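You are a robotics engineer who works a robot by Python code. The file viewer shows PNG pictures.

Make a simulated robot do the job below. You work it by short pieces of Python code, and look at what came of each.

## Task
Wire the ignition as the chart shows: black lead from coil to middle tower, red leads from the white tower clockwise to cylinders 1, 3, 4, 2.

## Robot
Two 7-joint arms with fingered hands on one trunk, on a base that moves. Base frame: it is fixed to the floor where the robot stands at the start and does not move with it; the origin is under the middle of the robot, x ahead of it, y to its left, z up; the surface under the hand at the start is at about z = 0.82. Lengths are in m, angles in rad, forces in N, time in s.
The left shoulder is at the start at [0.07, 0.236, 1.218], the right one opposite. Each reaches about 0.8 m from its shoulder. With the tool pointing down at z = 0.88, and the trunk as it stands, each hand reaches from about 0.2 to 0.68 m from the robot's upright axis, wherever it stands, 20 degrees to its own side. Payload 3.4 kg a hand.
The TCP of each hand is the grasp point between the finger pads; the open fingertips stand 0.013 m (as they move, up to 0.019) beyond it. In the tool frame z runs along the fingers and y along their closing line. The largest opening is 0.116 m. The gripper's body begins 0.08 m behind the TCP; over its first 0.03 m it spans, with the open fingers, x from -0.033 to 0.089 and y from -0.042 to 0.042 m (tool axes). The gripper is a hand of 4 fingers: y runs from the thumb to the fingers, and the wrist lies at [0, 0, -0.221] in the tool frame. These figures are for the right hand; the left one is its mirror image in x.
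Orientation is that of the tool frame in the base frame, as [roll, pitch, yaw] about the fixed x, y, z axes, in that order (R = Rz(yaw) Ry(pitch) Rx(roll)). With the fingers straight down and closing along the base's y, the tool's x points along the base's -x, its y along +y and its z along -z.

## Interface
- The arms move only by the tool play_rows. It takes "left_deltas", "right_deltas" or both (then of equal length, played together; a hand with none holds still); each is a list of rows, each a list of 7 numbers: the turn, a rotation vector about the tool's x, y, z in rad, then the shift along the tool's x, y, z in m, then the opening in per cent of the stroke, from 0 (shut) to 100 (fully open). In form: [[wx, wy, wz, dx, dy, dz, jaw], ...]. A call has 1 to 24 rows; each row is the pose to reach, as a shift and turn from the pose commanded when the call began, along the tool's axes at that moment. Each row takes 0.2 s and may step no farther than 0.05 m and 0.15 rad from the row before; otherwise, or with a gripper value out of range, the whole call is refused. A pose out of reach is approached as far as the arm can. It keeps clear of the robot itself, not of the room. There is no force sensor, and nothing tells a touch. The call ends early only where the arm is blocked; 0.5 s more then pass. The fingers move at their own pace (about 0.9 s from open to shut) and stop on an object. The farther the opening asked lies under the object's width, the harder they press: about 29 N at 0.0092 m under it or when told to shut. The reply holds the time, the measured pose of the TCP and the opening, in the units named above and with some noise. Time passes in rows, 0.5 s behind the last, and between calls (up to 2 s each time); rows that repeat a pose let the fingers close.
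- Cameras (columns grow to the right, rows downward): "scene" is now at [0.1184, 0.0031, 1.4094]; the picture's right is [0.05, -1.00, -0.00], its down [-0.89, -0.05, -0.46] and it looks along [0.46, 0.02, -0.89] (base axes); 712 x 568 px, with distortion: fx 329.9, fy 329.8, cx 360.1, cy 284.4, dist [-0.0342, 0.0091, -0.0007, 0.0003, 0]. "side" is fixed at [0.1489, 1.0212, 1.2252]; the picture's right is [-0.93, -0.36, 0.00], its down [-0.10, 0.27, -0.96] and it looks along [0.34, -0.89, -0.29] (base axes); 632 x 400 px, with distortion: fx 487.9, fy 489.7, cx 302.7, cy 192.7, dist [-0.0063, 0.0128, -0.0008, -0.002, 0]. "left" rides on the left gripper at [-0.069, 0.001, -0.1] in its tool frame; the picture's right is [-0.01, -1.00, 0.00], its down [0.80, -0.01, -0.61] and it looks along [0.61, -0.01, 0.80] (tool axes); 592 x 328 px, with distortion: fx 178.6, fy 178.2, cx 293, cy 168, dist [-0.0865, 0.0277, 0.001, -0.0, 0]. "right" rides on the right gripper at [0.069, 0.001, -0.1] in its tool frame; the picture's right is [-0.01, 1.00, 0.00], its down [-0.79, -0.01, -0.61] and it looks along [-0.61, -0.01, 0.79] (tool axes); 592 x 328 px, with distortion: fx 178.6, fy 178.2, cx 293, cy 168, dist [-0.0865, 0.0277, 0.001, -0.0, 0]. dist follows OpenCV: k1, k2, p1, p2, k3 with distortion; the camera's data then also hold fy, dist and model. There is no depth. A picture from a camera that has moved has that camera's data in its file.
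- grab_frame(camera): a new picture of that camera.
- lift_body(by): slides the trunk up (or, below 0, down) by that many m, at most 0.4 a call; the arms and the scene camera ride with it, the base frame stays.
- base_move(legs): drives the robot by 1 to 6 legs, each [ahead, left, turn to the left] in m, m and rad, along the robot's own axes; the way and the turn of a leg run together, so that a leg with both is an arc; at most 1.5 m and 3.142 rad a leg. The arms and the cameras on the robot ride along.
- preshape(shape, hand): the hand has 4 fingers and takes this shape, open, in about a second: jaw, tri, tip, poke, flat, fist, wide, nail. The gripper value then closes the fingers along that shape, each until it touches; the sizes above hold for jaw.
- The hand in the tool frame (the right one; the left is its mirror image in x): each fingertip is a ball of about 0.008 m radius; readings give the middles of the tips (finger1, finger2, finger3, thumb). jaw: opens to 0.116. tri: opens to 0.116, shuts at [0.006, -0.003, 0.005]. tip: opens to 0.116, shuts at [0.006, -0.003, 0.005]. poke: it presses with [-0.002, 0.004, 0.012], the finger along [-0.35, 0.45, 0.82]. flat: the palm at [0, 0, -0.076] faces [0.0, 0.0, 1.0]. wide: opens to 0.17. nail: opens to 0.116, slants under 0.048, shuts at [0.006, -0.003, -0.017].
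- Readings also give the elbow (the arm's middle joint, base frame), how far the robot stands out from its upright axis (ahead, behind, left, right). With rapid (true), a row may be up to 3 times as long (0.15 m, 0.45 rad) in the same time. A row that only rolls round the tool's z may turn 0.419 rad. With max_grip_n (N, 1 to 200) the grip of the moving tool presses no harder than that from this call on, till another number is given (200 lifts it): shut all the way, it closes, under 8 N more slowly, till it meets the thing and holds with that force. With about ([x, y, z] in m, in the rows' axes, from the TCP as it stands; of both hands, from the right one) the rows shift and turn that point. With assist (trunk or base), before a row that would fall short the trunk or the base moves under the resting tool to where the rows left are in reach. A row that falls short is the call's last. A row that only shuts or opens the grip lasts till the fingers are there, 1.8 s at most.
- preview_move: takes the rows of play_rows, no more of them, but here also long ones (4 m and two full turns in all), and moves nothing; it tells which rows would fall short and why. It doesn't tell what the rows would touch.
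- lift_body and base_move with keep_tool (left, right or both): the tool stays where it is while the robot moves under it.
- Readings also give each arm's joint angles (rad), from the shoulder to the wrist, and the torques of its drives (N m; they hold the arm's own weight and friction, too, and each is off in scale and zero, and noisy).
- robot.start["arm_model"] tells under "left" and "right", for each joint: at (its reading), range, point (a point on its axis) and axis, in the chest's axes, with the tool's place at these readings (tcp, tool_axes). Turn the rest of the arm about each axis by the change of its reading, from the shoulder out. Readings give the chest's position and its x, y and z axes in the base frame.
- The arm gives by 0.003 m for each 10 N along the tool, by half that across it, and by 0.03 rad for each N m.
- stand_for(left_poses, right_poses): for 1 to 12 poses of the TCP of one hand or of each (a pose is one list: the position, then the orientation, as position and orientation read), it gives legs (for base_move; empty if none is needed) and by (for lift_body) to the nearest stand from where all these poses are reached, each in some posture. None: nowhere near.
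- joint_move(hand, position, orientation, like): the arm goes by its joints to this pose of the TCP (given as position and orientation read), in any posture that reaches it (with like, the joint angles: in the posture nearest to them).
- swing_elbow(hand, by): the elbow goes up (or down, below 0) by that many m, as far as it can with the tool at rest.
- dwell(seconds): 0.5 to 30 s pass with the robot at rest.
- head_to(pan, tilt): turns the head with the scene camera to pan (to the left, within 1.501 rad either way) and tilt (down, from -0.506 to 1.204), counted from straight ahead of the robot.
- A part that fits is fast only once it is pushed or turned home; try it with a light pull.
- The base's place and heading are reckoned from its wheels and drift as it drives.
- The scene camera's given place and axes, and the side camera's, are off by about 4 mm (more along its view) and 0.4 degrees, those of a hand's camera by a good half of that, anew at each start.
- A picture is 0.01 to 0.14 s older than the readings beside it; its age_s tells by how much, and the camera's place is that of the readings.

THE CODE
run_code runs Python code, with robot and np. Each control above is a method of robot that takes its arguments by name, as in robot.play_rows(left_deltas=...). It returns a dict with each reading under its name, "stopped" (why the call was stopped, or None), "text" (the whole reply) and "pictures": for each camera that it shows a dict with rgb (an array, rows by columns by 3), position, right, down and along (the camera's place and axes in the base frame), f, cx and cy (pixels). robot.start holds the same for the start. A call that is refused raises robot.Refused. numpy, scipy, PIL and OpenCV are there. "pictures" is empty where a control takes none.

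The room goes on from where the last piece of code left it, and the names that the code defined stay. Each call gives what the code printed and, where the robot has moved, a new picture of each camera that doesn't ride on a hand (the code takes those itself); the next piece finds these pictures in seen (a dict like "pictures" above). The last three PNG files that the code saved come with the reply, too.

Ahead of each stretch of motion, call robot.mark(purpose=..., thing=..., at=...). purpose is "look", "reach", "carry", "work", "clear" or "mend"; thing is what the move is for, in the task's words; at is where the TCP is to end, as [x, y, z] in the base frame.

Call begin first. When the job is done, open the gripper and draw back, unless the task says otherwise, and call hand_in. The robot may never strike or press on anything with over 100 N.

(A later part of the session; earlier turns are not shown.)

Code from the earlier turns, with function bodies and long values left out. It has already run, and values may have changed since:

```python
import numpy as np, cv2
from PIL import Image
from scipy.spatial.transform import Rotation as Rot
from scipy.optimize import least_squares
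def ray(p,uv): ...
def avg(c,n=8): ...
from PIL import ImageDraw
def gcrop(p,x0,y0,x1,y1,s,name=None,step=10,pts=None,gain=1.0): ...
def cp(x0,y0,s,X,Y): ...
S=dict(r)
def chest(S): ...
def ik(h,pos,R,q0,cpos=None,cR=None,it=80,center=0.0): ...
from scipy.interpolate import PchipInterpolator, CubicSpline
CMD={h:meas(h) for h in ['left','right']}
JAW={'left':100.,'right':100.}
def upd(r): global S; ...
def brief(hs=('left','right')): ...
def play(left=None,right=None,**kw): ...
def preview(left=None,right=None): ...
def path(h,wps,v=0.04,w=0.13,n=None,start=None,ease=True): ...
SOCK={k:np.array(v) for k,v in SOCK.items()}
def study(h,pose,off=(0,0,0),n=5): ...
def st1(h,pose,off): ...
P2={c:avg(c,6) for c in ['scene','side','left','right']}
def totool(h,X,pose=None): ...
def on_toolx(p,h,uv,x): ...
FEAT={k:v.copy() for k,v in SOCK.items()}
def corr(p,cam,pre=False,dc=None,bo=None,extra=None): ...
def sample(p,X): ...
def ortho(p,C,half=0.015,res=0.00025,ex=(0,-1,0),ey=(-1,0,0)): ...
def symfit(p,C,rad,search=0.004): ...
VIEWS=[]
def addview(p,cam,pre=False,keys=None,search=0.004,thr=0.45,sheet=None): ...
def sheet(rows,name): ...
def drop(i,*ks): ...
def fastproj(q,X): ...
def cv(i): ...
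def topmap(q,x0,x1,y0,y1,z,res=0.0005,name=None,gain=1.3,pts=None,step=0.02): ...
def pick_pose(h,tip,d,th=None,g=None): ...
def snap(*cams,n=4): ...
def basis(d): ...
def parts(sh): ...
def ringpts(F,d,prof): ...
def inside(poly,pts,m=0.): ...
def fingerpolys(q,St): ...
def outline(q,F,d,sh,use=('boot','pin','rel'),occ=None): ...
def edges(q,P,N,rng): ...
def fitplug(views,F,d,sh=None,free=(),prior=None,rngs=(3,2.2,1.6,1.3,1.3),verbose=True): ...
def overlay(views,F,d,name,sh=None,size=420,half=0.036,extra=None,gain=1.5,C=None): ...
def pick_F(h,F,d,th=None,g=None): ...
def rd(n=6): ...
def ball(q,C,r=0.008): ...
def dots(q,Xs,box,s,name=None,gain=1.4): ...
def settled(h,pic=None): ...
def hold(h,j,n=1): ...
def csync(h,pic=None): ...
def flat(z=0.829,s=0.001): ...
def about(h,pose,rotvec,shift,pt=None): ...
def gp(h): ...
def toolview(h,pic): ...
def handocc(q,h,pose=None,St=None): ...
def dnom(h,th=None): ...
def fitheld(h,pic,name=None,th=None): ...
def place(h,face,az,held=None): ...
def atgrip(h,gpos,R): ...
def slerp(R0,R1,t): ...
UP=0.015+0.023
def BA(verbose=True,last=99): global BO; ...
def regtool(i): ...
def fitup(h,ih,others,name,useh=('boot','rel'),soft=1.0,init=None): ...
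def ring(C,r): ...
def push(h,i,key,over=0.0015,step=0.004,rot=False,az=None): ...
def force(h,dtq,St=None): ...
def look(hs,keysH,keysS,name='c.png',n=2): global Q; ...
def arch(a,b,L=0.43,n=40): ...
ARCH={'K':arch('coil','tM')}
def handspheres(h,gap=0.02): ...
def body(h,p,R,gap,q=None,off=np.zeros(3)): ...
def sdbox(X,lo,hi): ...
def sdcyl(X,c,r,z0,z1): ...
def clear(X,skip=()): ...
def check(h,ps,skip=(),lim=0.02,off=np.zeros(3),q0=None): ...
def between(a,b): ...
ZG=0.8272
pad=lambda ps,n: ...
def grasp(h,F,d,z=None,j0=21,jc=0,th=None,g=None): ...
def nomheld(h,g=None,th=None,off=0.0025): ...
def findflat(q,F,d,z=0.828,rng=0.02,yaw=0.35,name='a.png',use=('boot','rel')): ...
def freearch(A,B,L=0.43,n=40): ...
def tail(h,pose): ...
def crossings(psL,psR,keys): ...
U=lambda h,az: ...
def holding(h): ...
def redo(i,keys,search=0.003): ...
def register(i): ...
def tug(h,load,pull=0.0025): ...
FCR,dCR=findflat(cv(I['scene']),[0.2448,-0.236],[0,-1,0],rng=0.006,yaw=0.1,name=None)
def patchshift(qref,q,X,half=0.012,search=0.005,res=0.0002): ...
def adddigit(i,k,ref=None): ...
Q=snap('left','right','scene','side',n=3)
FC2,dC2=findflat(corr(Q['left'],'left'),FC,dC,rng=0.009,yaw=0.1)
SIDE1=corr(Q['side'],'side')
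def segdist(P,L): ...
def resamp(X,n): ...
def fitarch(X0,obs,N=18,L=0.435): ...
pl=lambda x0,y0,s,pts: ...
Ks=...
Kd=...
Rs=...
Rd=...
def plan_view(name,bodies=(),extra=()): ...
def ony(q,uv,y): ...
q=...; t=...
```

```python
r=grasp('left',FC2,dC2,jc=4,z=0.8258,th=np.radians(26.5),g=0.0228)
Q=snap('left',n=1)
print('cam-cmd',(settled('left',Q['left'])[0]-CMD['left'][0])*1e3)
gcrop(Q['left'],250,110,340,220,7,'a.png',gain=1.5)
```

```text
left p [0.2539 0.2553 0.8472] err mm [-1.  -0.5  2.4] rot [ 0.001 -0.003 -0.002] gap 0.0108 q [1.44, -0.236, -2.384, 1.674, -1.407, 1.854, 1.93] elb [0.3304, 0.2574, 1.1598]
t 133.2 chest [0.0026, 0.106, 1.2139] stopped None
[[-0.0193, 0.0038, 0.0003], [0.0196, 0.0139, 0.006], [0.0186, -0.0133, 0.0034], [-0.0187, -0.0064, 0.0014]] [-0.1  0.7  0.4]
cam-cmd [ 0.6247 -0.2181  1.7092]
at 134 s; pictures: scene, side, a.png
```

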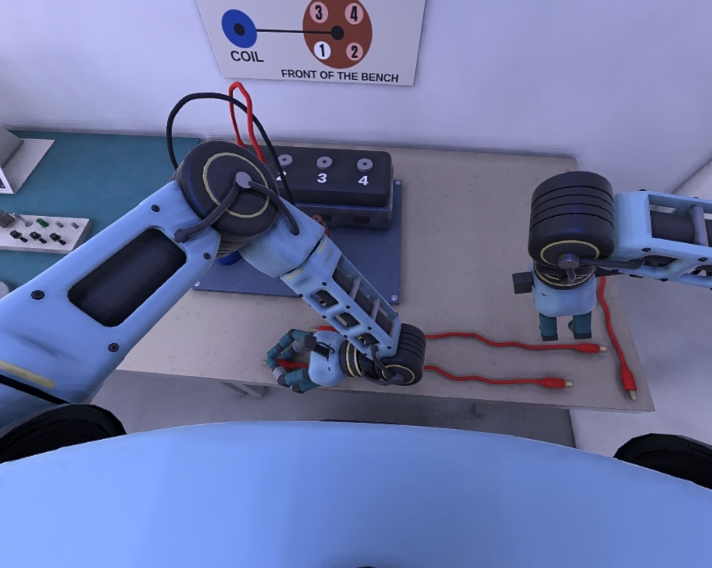

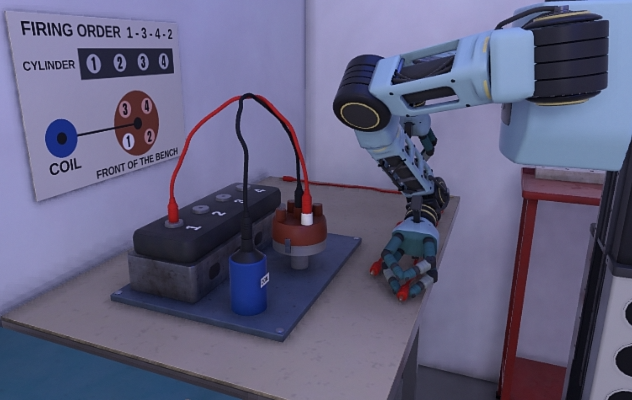

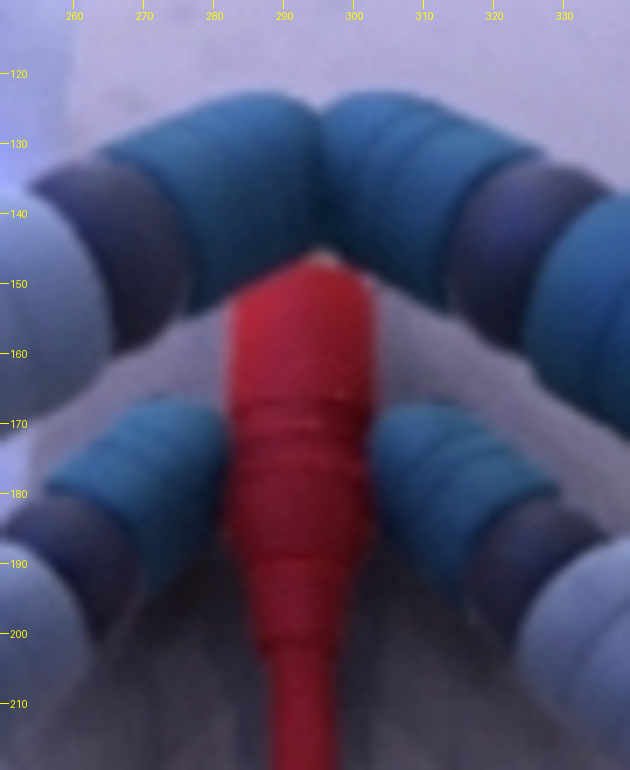

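```python
nomheld('left',g=0.0235,th=np.radians(29),off=0.0005);JAW['left']=4
csync('left');csync('right')
ax=CMD['left'][1][:,1]
w1=about('left',CMD['left'],ax*0.05,[0,-0.004,0.022]);w2=about('left',CMD['left'],ax*np.radians(50),[0.022,-0.022,0.072])
pCR,RCR=pick_F('right',[FCR[0],FCR[1]-0.002,ZG],dCR);hov=pCR-RCR[:,2]*0.035+[0,0,0.015]
psL=path('left',[(*w1,4),(*w2,4)],n=9)
psR=hold('right',24,3)+path('right',[(*atgrip('right',[0.275,-0.17,0.90],slerp(CMD['right'][1],RCR,0.65)),24),(hov,RCR,24)],v=0.03,w=0.11)
a=check('left',psL);b=check('right',psR);between(a,b)
n=max(len(psL),len(psR));t=preview(left=pad(psL,n),right=pad(psR,n));print(t[:300])
if t.startswith('every'):
    robot.mark(purpose="reach",thing="red lead for cylinder 3, other plug",at=pCR.tolist())
    r=play(left=psL,right=psR);brief()
    Q=snap('left','right',n=3)
    FCR2,dCR2=findflat(corr(Q['right'],'right'),FCR,dCR,rng=0.012,yaw=0.15,use=('boot','rel','pin'))
    Image.fromarray(np.vstack([Q['left']['rgb'],Q['right']['rgb']])).resize((1184,1312),Image.BICUBIC).save('b.png')
```

```text
left 9 rows; margin 0.13 {}
right 9 rows; margin 0.07 {}
arms apart [0.1  0.1  0.1  0.08 0.06 0.05 0.06 0.09 0.11]
every row is in reach
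left fingertips at the last pose, as now bent (base frame): [[0.274, 0.265, 0.914], [0.263, 0.229, 0.901], [0.29, 0.228, 0.901], [0.284, 0.265, 0.913]]
right fingertips at the last pose, as now bent (base frame): [[0.224, -0.199, 0.894], [0.224, -0.182, 0.86], [0.268, -0.183, 0
left p [0.2775 0.2477 0.9098] err mm [-0.5  0.8  0.8] rot [0.004 0.001 0.006] gap 0.0108 q [1.826, 0.536, -2.136, 2.386, -1.686, 1.351, 1.784] elb [0.3099, 0.4642, 1.2642]
right p [ 0.2451 -0.1872  0.8785] err mm [-2.1  0.9  0.8] rot [ 0.003  0.004 -0.002] gap 0.028 q [1.45, 0.435, -2.356, 2.169, -1.806, 1.997, 1.958] elb [0.3215, -0.2268, 1.1656]
t 140.5 chest [0.0033, 0.1088, 1.2147] stopped None
F [ 0.2402 -0.2269  0.828 ] d [-0.0873 -0.9962  0.0006] sd [0.1  0.28 0.2  0.   0.01] rms 0.2 {}
at 143 s; pictures: scene, side, a.png, b.png
```

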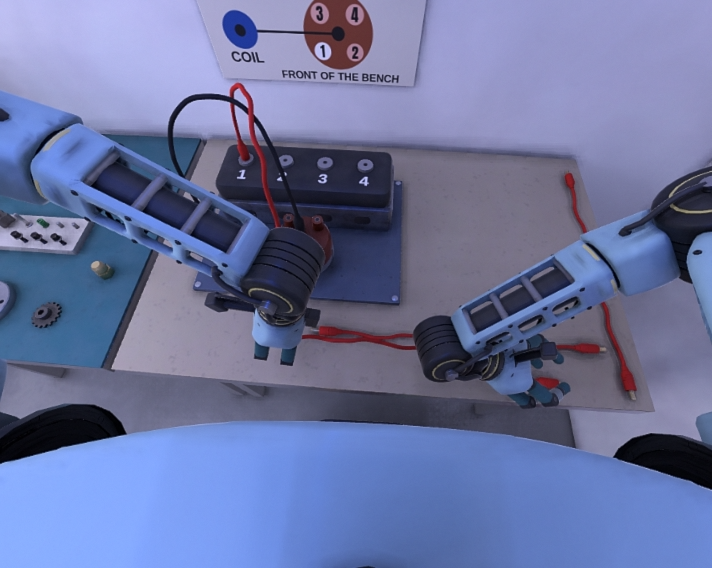

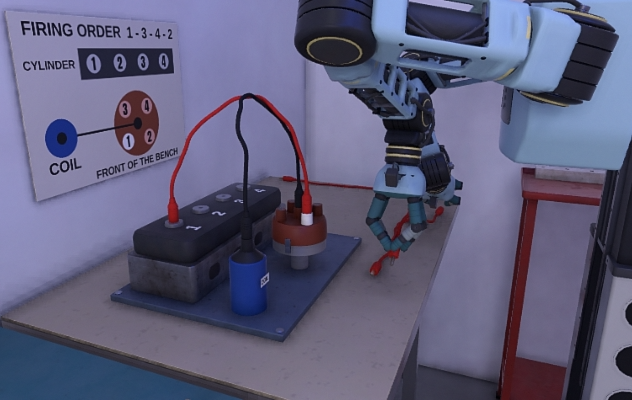

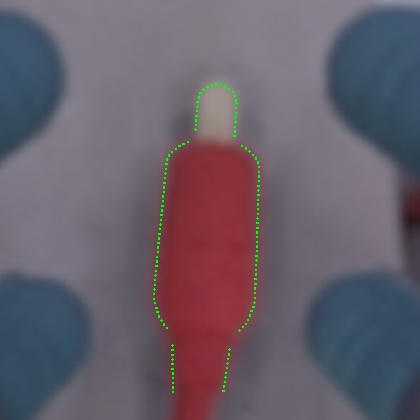

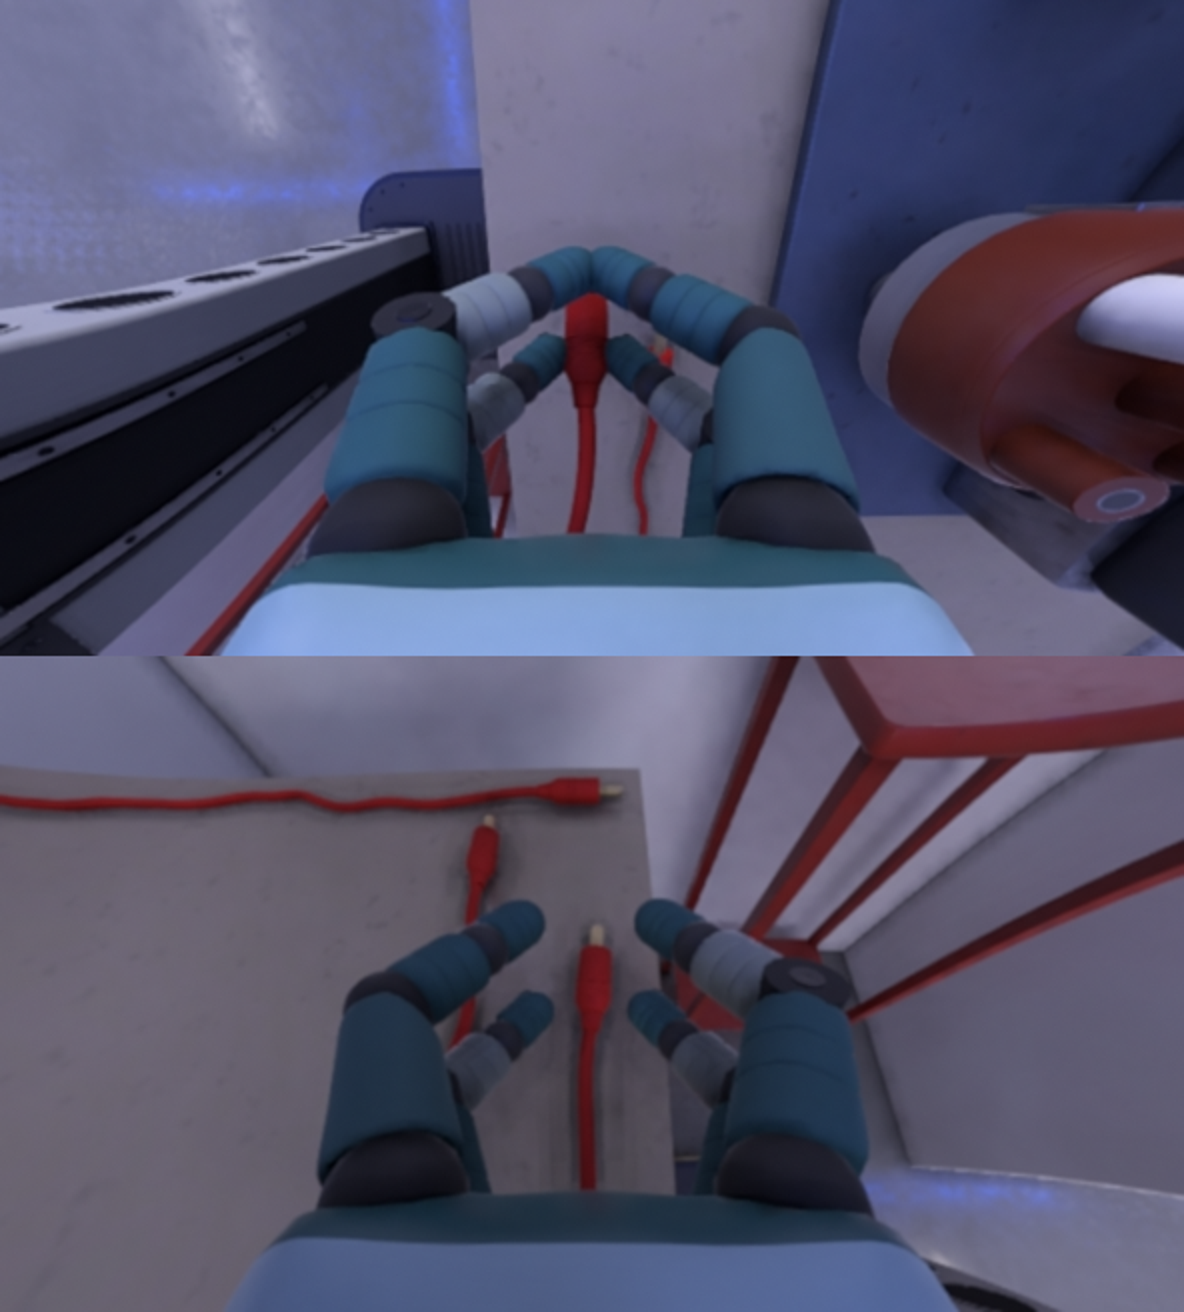

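```python
r=grasp('right',FCR2,dCR2,jc=3,z=0.8274,th=np.radians(29),g=0.0228)
Q=snap('right',n=1);nomheld('right',g=0.0235,th=np.radians(26),off=0.0)
print('cam-cmd',(settled('right',Q['right'])[0]-CMD['right'][0])*1e3)
gcrop(Q['right'],250,110,340,220,7,'a.png',gain=1.6)
csync('left');csync('right')
RL0=CMD['left'][1];RR0=CMD['right'][1];gR=CMD['right'][0]+RR0@gp('right');jl=JAW['left'];jr=JAW['right']
wR=[(*atgrip('right',gR+[0.003,0.008,0.028],slerp(RR0,U('right',-90),0.08)),jr),(*atgrip('right',[0.295,-0.18,0.92],slerp(RR0,U('right',-90),0.5)),jr),(*atgrip('right',[0.37,-0.17,1.0],slerp(RR0,U('right',-90),0.9)),jr),(*atgrip('right',[0.42,-0.15,1.04],U('right',-90)),jr)]
wL=[(*atgrip('left',[0.315,0.18,0.96],slerp(RL0,U('left',80),0.6)),jl),(*atgrip('left',[0.35,0.12,1.04],U('left',55)),jl),(*atgrip('left',[0.395,0.08,1.085],U('left',15)),jl),(*atgrip('left',[0.42,0.08,1.09],U('left',-5)),jl)]
psR=path('right',wR,v=0.03,w=0.11);psL=hold('left',jl,3)+path('left',wL,v=0.03,w=0.125)
a=check('left',psL);b=check('right',psR);between(a,b);crossings(psL,psR,['K','1'])
n=max(len(psL),len(psR));print(preview(left=pad(psL,n),right=pad(psR,n))[:400])
# the step forward with the arms as they will stand
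for dx in (0,0.05,0.1): print(dx,{k:(round(float(d),3),nm) for k,(d,nm) in clear(a[-1]+[dx,0,0,0,0]).items() if d<0.05})
```

```text
right p [ 0.2442 -0.2103  0.8465] err mm [ 1.5 -1.3  0.1] rot [-0.001  0.001 -0.006] gap 0.007 q [1.459, 0.443, -2.459, 2.086, -1.829, 1.854, 1.943] elb [0.3179, -0.227, 1.1645]
t 148.8 chest [0.0034, 0.1101, 1.2156] stopped None
[[0.0196, 0.0067, 0.0018], [-0.0184, 0.0131, 0.0049], [-0.019, -0.0139, 0.0044], [0.0192, -0.0036, 0.0024]] [-0.3  0.7  0.5]
cam-cmd [ 2.5371 -0.1409  0.7295]
left 20 rows; margin 0.11 {'archK': (0.02, 'camera', 11)}
right 15 rows; margin 0.03 {}
arms apart [0.13 0.13 0.14 0.16 0.19 0.22 0.24 0.26 0.27 0.26 0.26 0.25 0.23 0.22 0.19 0.19 0.18 0.18 0.17 0.17]
span, height over ['K', '1'] [[0.4, None, None], [0.39, None, None], [0.39, None, None], [0.38, None, None], [0.37, None, None], [0.36, None, None], [0.34, None, None], [0.33, None, None], [0.32, None, None], [0.31, None, None], [0.3, None, None], [0.29, None, None], [0.28, None, None], [0.26, None, None], [0.24, None, None], [0.24, None, None], [0.24, None, None], [0.24, None, None], [0.23, None, None], [0.24, None, None]]
every row is in reach
left fingertips at the last pose, as now bent (base frame): [[0.455, 0.083, 1.078], [0.42, 0.096, 1.093], [0.418, 0.069, 1.093], [0.453, 0.073, 1.077]]
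right fingertips at the last pose, as now bent (base frame): [[0.412, -0.186, 1.027], [0.406, -0.15, 1.041], [0.433, -0.15, 1.041], [0.423, -0.186, 1.027]]
0 {}
0.05 {}
0.1 {}
at 152 s; pictures: scene, side, a.png
```

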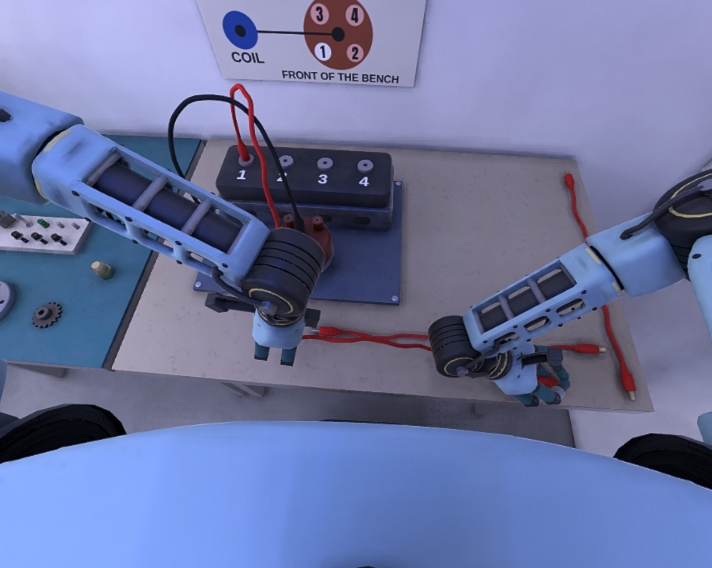

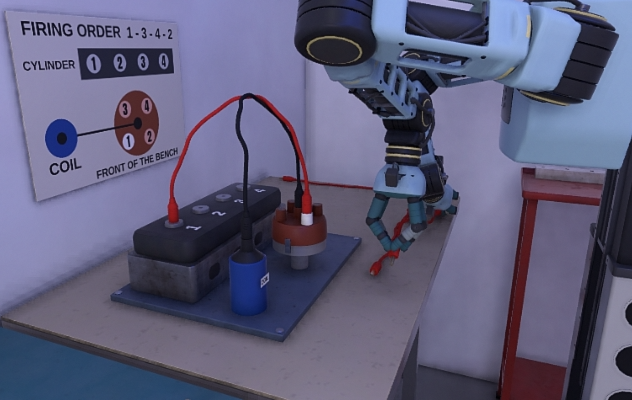

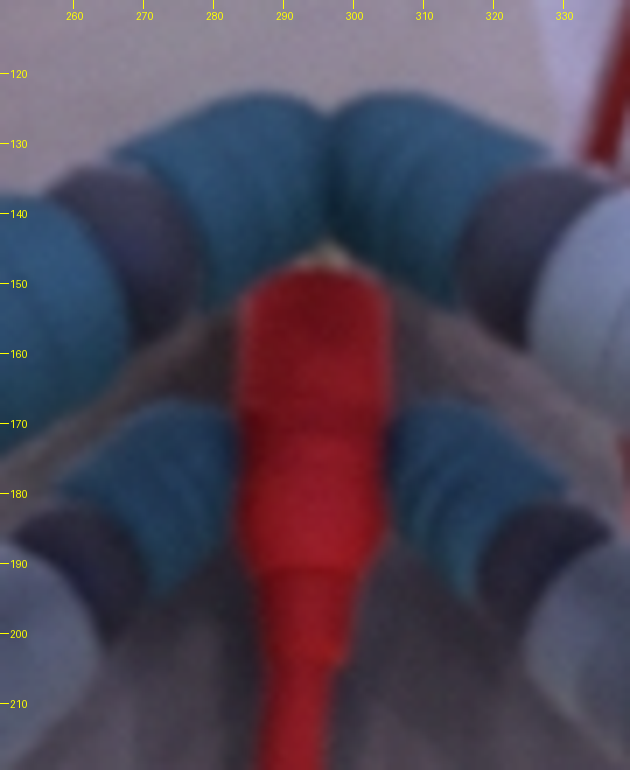

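```python
wL[1]=(*atgrip('left',[0.342,0.105,1.04],U('left',55)),jl);wL[2]=(*atgrip('left',[0.39,0.075,1.085],U('left',15)),jl)
psL=hold('left',jl,3)+path('left',wL,v=0.03,w=0.125);psR=path('right',wR,n=len(psL)-3)
a=check('left',psL,lim=0.04);b=check('right',psR);between(a,b);crossings(psL,psR,[])
robot.mark(purpose="carry",thing="red lead from the rear-left tower to cylinder 3",at=place('left',FEAT['t3']+[0,0,UP],-15)[0].tolist())
r=play(left=psL,right=psR);brief();print(holding('left'),holding('right'))
Q=snap('left','right',n=1)
Image.fromarray(np.vstack([Q['left']['rgb'],Q['right']['rgb']])).resize((1184,1312),Image.BICUBIC).save('b.png')
```

```text
left 20 rows; margin 0.11 {'arch1': (0.035, 'camera', 10), 'archK': (0.034, 'camera', 11)}
right 17 rows; margin 0.03 {}
arms apart [0.13 0.13 0.14 0.16 0.18 0.2  0.22 0.23 0.24 0.24 0.23 0.22 0.21 0.21 0.2  0.19 0.18 0.18 0.17 0.17]
span, height over [] [[0.4], [0.39], [0.39], [0.38], [0.37], [0.36], [0.35], [0.33], [0.32], [0.3], [0.29], [0.28], [0.27], [0.26], [0.25], [0.24], [0.23], [0.23], [0.23], [0.24]]
left p [0.4381 0.0795 1.0864] err mm [-0.7  0.8  0.8] rot [-0.     0.003  0.004] gap 0.0108 q [1.735, -0.061, -1.618, 0.871, -1.004, 1.953, -0.628] elb [0.3383, 0.2982, 1.2595]
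right p [ 0.4199 -0.173   1.0363] err mm [-1.  -3.8  0. ] rot [-0.003 -0.001 -0.002] gap 0.007 q [1.997, 1.408, -1.963, 1.946, -1.107, 1.349, 0.48] elb [0.1394, -0.3955, 1.235]
t 156.9 chest [0.0044, 0.106, 1.2159] stopped None
True True
at 159 s; pictures: scene, side, b.png
```

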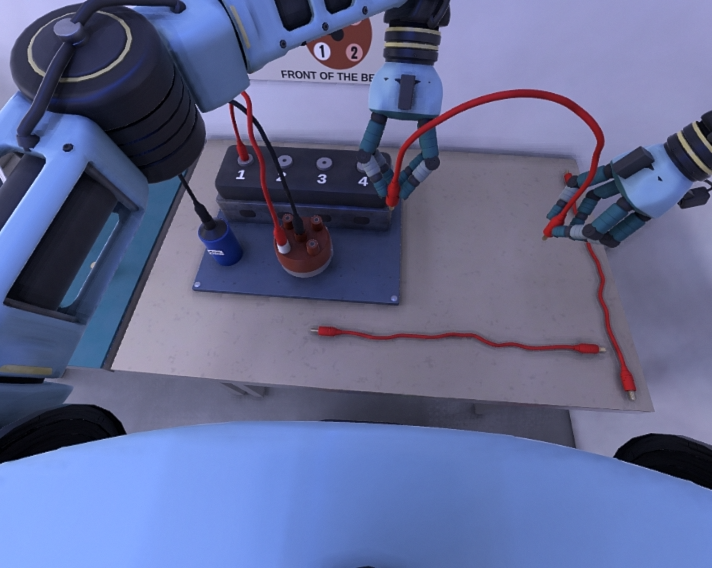

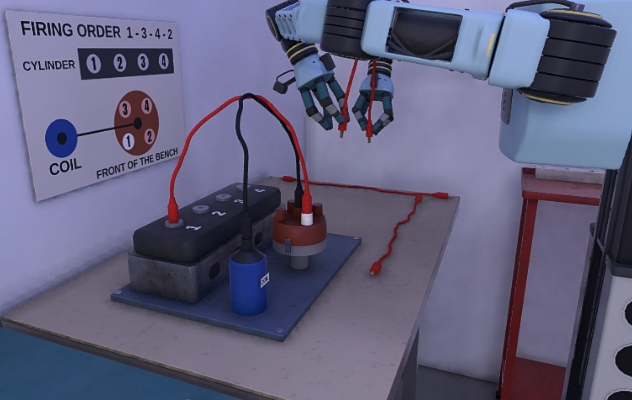

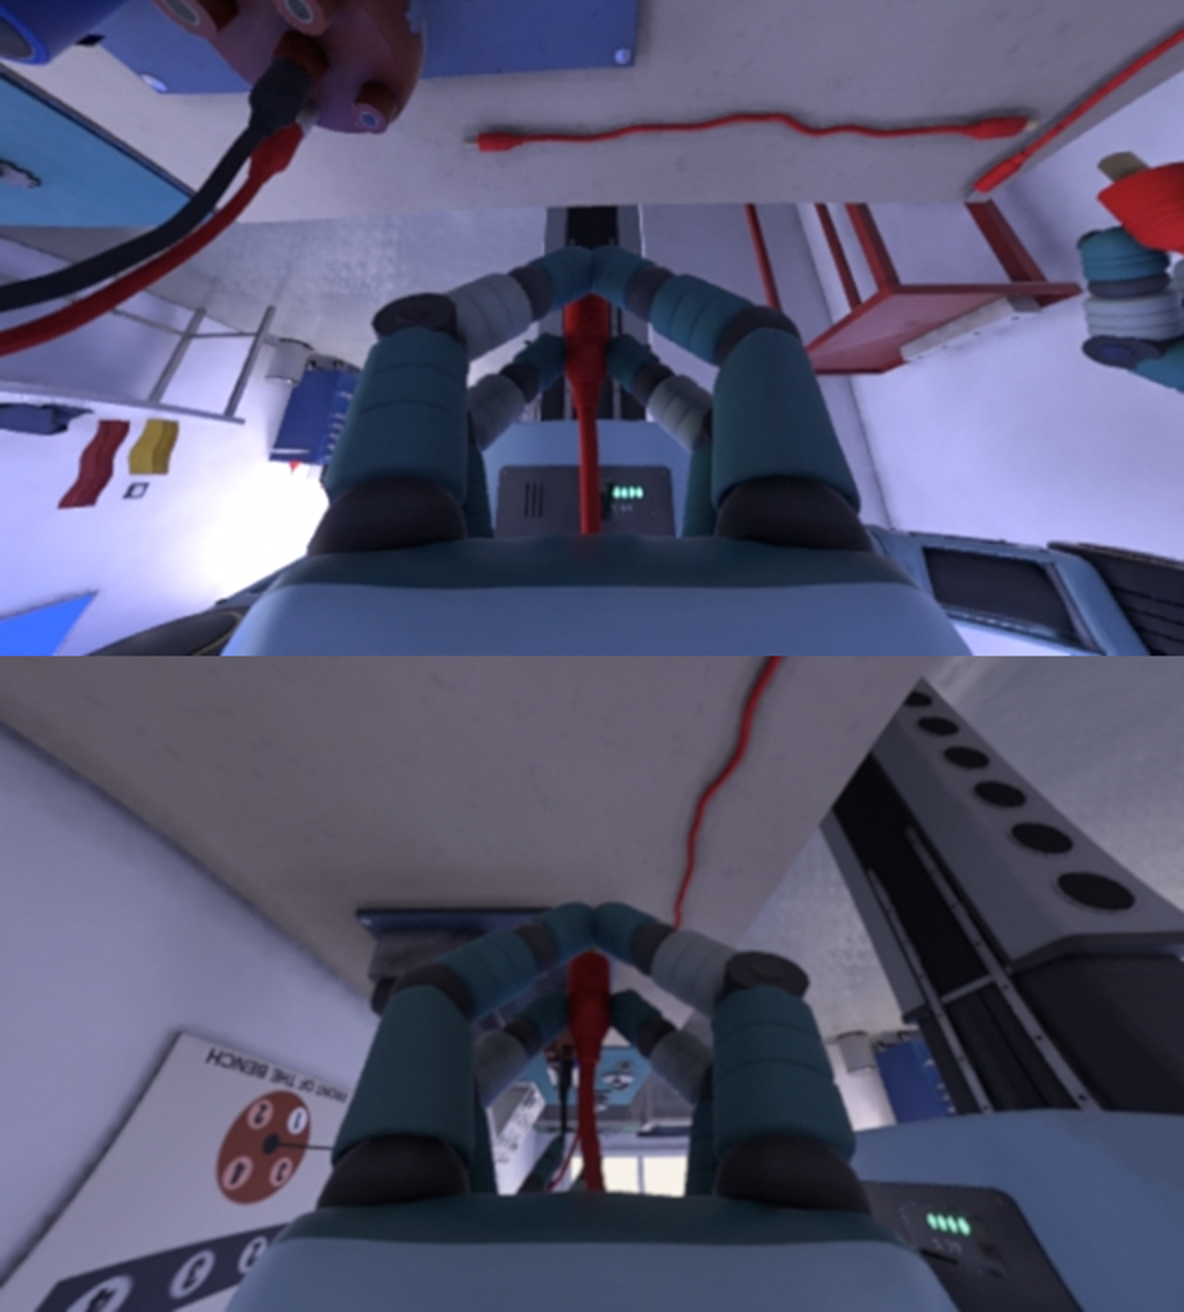

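```python
STO=np.zeros(3)
def stance(p,o):
    Rz=Rot.from_rotvec([0,0,o[2]]).as_matrix();q=dict(p);q['position']=Rz@np.array(p['position'])+[o[0],o[1],0]
    for k in ['right','down','along']: q[k]=Rz@np.array(p[k])
    return q
avg0=avg
def avg(c,n=8):
    p=avg0(c,n);return p if c=='side' else stance(p,STO)
def csync(h,pic=None): CMD[h]=settled(h,pic or avg(h,1))
def restance(keys):
    global STO
    p=avg0('scene',2);t=addview(stance(p,STO),'scene',keys=keys,search=0.007);v=VIEWS.pop();obs=v['obs']
    while True:
        ks=list(obs)
        f=lambda o:(fastproj(corr(stance(p,o*1e-3),'scene'),np.array([FEAT[k] for k in ks]))-np.array([obs[k] for k in ks])).ravel()
        s=least_squares(f,STO*1e3,loss='soft_l1',f_scale=0.3);e=np.abs(s.fun.reshape(-1,2)).max(1)
        if e.max()>0.8: obs.pop(ks[e.argmax()])
        else: break
    STO=s.x*1e-3;print('stance',s.x.round(1),dict(zip(ks,e.round(2))))
r=robot.base_move(legs=[[0.10,0,0]]);upd(r);print(r['stopped'],S['robot x, y, heading'],S['left_position'],S['chest position'])
restance(['c2','c3','c4','t2','t3','t4','sFL','sFR','sBR'])
csync('left');csync('right')
hL=place('left',FEAT['t3']+[0,0,UP],-17)
def at3(dx,dy,dz,az): return (*place('left',FEAT['t3']+[dx,dy,dz],az),jl)
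wL=[at3(0.048,-0.095,0.10,-12),at3(0.025,-0.028,0.06,-17),(*hL,jl)]
psL=path('left',wL,v=0.022);psR=path('right',[(*atgrip('right',[0.535,0.01,1.02],U('right',-90)),jr)],n=len(psL))
a=check('left',psL,lim=0.03);b=check('right',psR);between(a,b);crossings(psL,psR,['K','1'])
print(preview(left=psL,right=psR)[:300])
plan_view('a.png',[a[-1],b[-1]],[freearch(tail('left',psL[-1]),tail('right',psR[-1]))])
```

```text
None [0.1005, 0.1077, 0.0] [0.5389, 0.0792, 1.0848] [0.1048, 0.1057, 1.2154]
stance [ 0.1  1.  -0.6] {'c2': np.float64(0.05), 'c3': np.float64(0.02), 'c4': np.float64(0.06), 't2': np.float64(0.05), 't3': np.float64(0.08), 't4': np.float64(0.04), 'sFL': np.float64(0.12), 'sFR': np.float64(0.13), 'sBR': np.float64(0.19)}
left 10 rows; margin 0.1 {'archK': (0.004, 'block', 9), 'arch1': (0.016, 'block', 9), 'tM': (0.018, 'finger', 9)}
right 10 rows; margin 0.51 {}
arms apart [0.18 0.18 0.18 0.18 0.18 0.18 0.17 0.17 0.17 0.16]
span, height over ['K', '1'] [[0.24, None, None], [0.25, None, None], [0.25, None, None], [0.25, None, None], [0.25, None, None], [0.25, None, None], [0.25, None, None], [0.25, None, None], [0.25, None, None], [0.25, -0.027, None]]
every row is in reach
left fingertips at the last pose, as now bent (base frame): [[0.518, 0.25, 0.998], [0.488, 0.27, 1.013], [0.48, 0.244, 1.013], [0.515, 0.24, 0.997]]
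right fingertips at the last pose, as now bent (base frame): [[0.529, -0.026, 1.005], [0.523, 0.009, 1.019], [0.55, 0.009, 1.019]
at 167 s; pictures: scene, side, a.png
```

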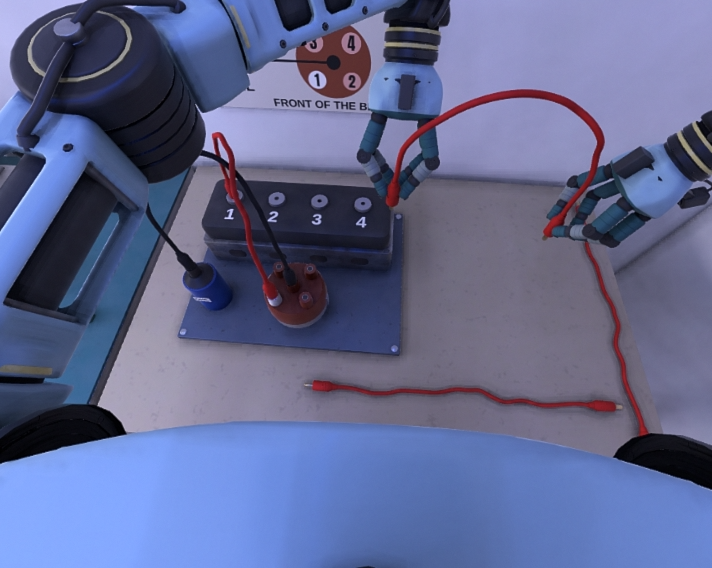

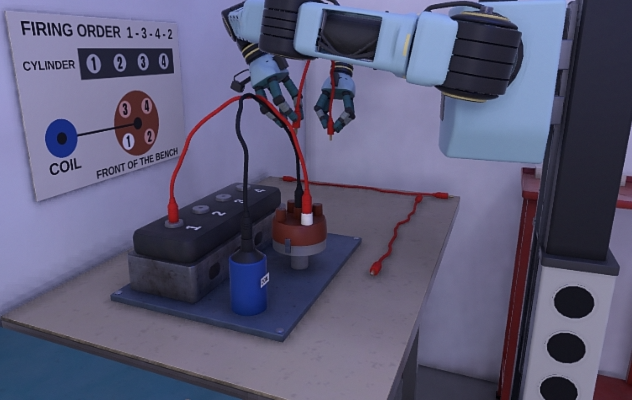

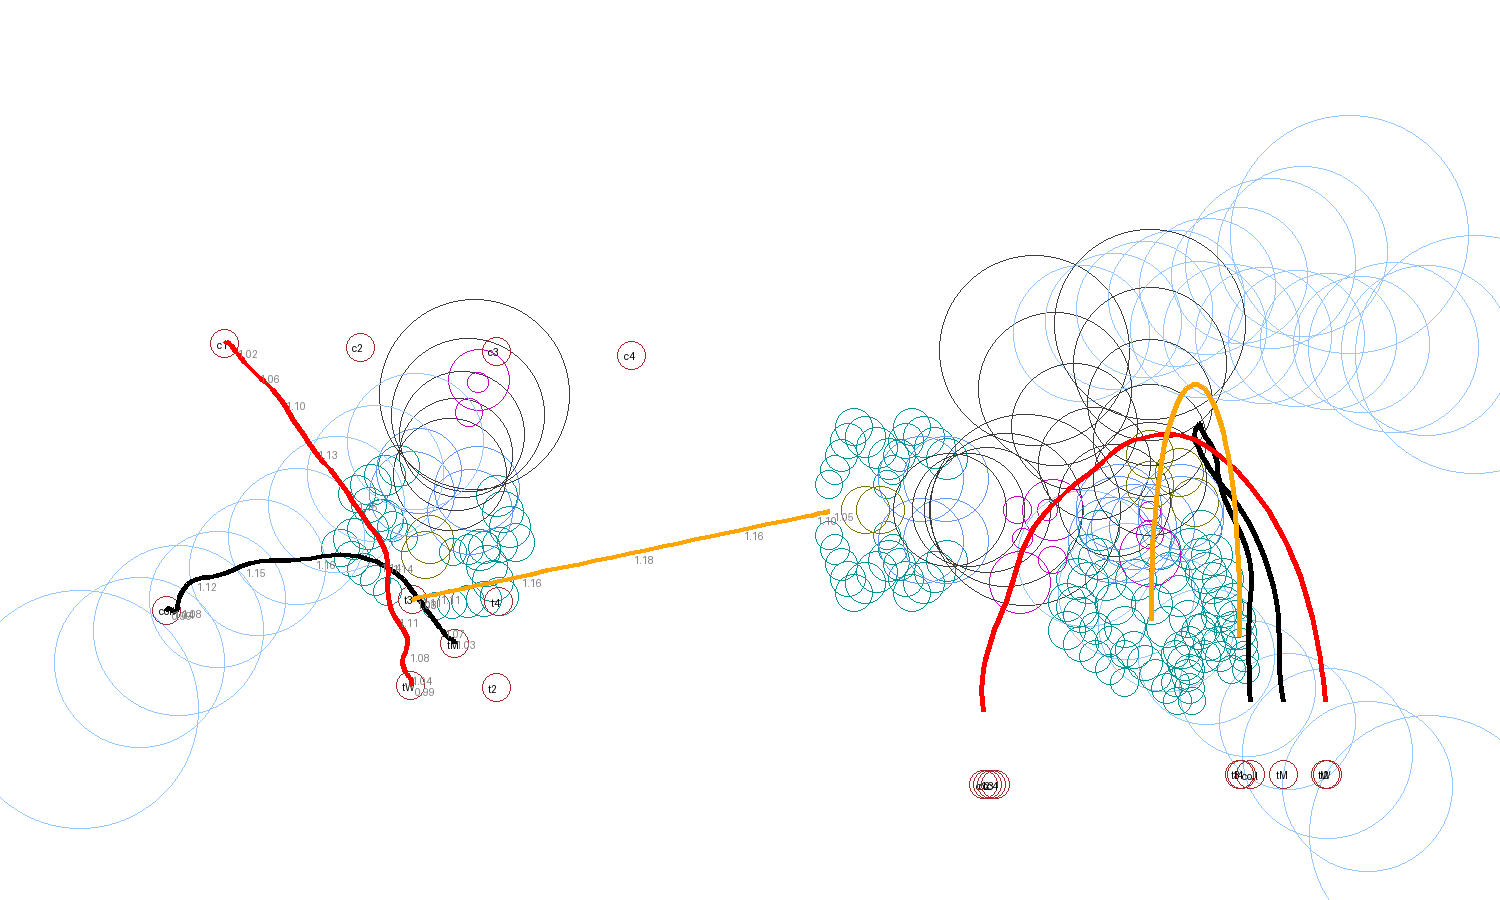

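```python
r=play(left=psL+[psL[-1]],right=psR);brief();print(S['left_fingertips'])
I=look(['left','right'],{'left':['t3','t4','t2','sFL','sFR'],'right':['c4','c3','t4','t2','sFR','sBR']},['t3','t2','t4','c4','sFL','sFR','sBR'],n=2)
qs=corr(Q['side'],'side')
FL_,dL_,vs=fitup('left',I['left'],[(qs,('boot','pin'),1),(cv(I['scene']),('boot','rel','pin'),0.7)],None)
overlay(vs,FL_,dL_,'a.png',half=0.045,extra=[ring(FEAT['t3'],0.004)],C=FL_,size=500);print('tip-sock',(FL_+dL_*0.015-FEAT['t3'])*1e3)
Image.fromarray(np.vstack([Q['left']['rgb'],Q['right']['rgb']])).resize((1184,1312),Image.BICUBIC).save('b.png')
```

```text
left p [0.5019 0.2512 1.0066] err mm [0.6 1.8 0.3] rot [ 0.     0.002 -0.003] gap 0.0108 q [1.763, 0.52, -1.864, 1.562, -1.073, 1.766, -0.869] elb [0.4172, 0.4583, 1.2554]
right p [ 0.5355 -0.0096  1.0146] err mm [-0.4 -0.4 -1.7] rot [0.002 0.001 0.   ] gap 0.007 q [1.904, 0.967, -1.958, 1.986, -1.15, 1.03, 0.869] elb [0.341, -0.3394, 1.2617]
t 171.7 chest [0.1031, 0.1069, 1.2145] stopped None
[[-0.0193, 0.0038, 0.0003], [0.0195, 0.013, 0.0048], [0.0186, -0.0133, 0.0034], [-0.0187, -0.0064, 0.0014]]
drop sFL
51 left ex [ 0.4  0.5  0.1  0.   0.9 -0.4] {'t3': 0.3, 't4': 0.5, 't2': 1.1, 'sFR': 0.2}
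drop c4
drop t4
52 right ex [-1.1  0.9 -0.3 -0.5 -1.4 -0.6] {'c3': 1.2, 't2': 1.3, 'sFR': 1.2, 'sBR': 0.7}
53 scene ex [-0.  -0.1  0.1 -0.1  0.  -0. ] {'t3': 0.3, 't2': 1.0, 't4': 0.4, 'c4': 0.4, 'sFL': 0.2, 'sFR': 0.4, 'sBR': 0.0}
F [0.4873 0.2571 0.9904] d [-0.0048  0.0036 -1.    ] sd [0.26 0.15 0.23 0.02 0.01] rms 0.58 {}
left g 0.0222 off-axis [ 2.1 -0.6  1.2] theta 28.9 side 0.4 tip [0.4873 0.2571 0.9754]
tip-sock [ 3.8437  2.6213 24.8559]
at 176 s; pictures: scene, side, a.png, b.png
```

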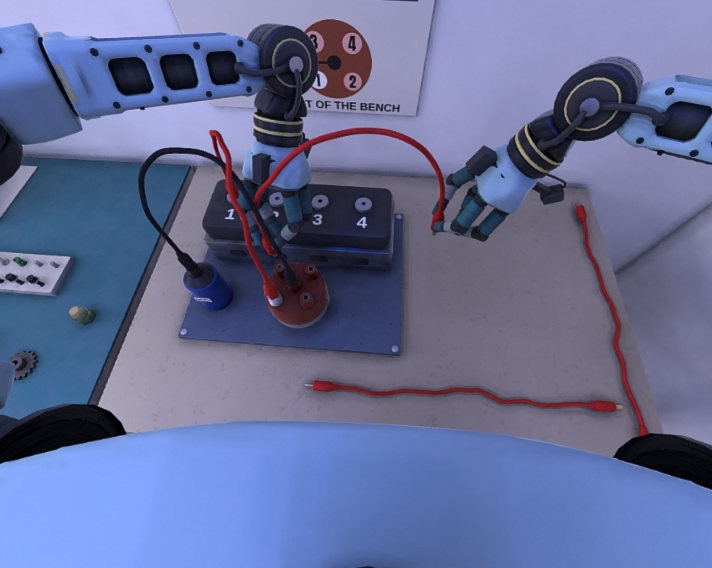

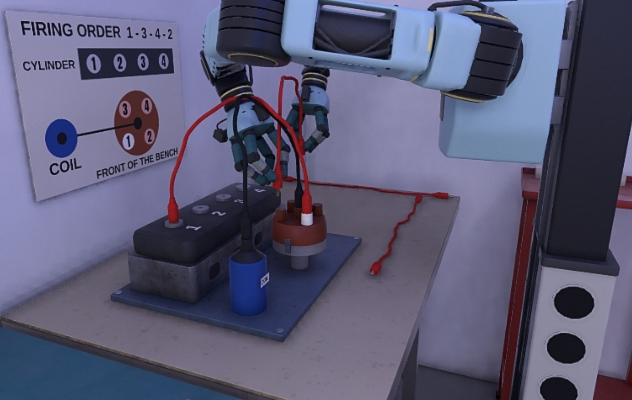

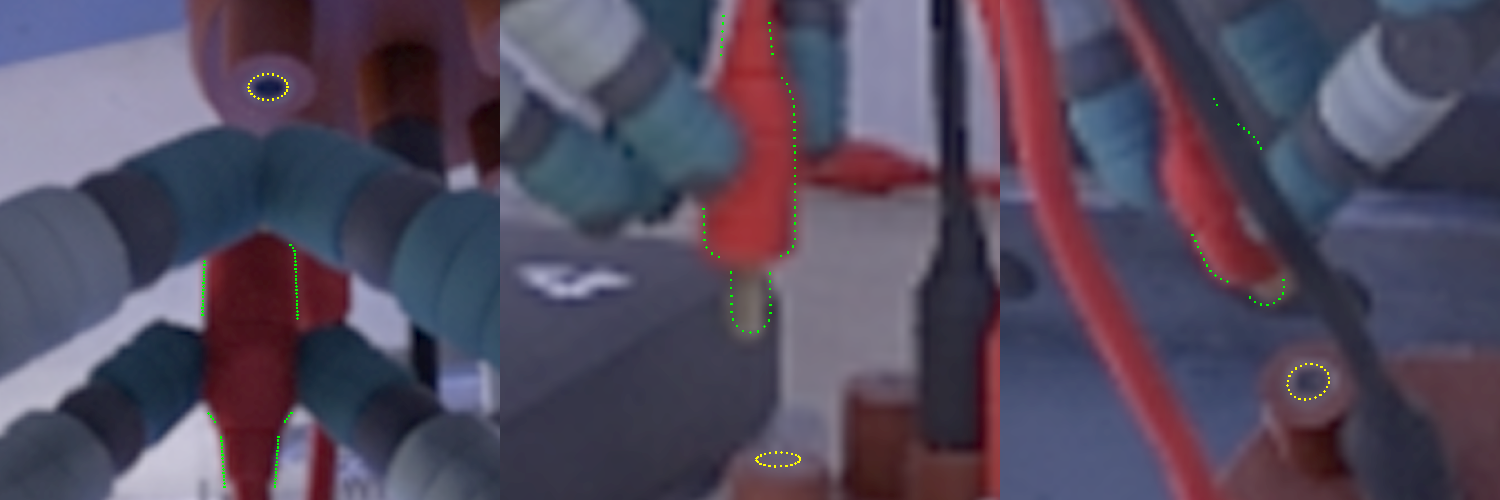

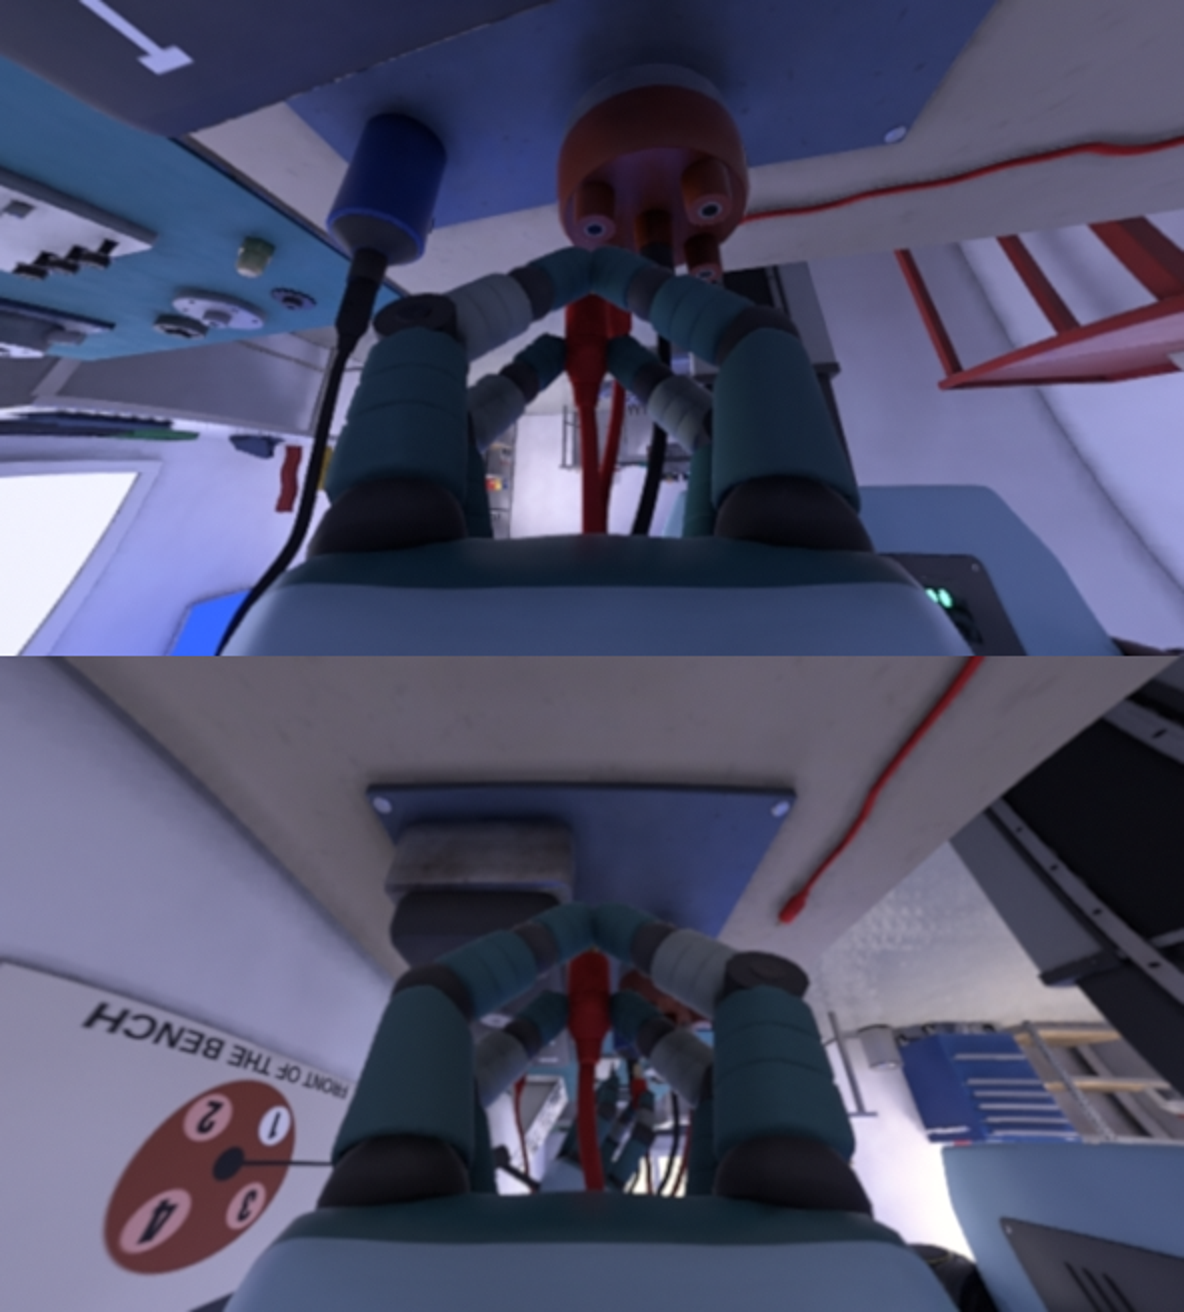

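```python
CMD['left']=regtool(I['left']);ihov=I['left']
tL=place('left',FEAT['t3']+[0,0,0.019],-15)
r=play(left=path('left',[(*tL,jl)],n=4)+[(*tL,jl)]);brief(['left'])
I=look(['left'],{'left':['t4','sFR']},['t2','t4','c4','sFL','sFR','sBR'],n=1)
qs=corr(Q['side'],'side')
FL_,dL_,vs=fitup('left',I['left'],[(qs,('boot','pin'),1),(cv(I['scene']),('boot','pin'),0.5)],None)
overlay(vs,FL_,dL_,'a.png',half=0.04,extra=[ring(FEAT['t3'],0.004),ring(FEAT['t3'],0.0095)],C=FL_,size=500);print('tip-sock',(FL_+dL_*0.015-FEAT['t3'])*1e3)
```

```text
left p [0.4983 0.248  0.9864] err mm [-0.2 -1.9  0.3] rot [ 0.008 -0.    -0.003] gap 0.0108 q [1.73, 0.522, -1.88, 1.578, -1.098, 1.721, -0.843] elb [0.4194, 0.4556, 1.2482]
t 178.7 chest [0.1031, 0.1073, 1.2145] stopped None
54 left ex [-1.4 -0.2  0.2  0.3 -0.3 -0.4] {'t4': 0.1, 'sFR': 0.2}
55 scene ex [-0.  -0.   0.1 -0.1 -0.   0. ] {'t2': 0.5, 't4': 0.4, 'c4': 0.3, 'sFL': 0.2, 'sFR': 0.4, 'sBR': 0.1}
F [0.4834 0.2543 0.9697] d [ 0.0553 -0.0129 -0.9984] sd [0.28 0.16 0.29 0.02 0.01] rms 0.5 {}
left g 0.0223 off-axis [ 1.6 -0.6  1. ] theta 32.3 side 0.2 tip [0.4842 0.2541 0.9547]
tip-sock [ 0.8105 -0.3675  4.1941]
at 180 s; pictures: scene, side, c.png, a.png
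```

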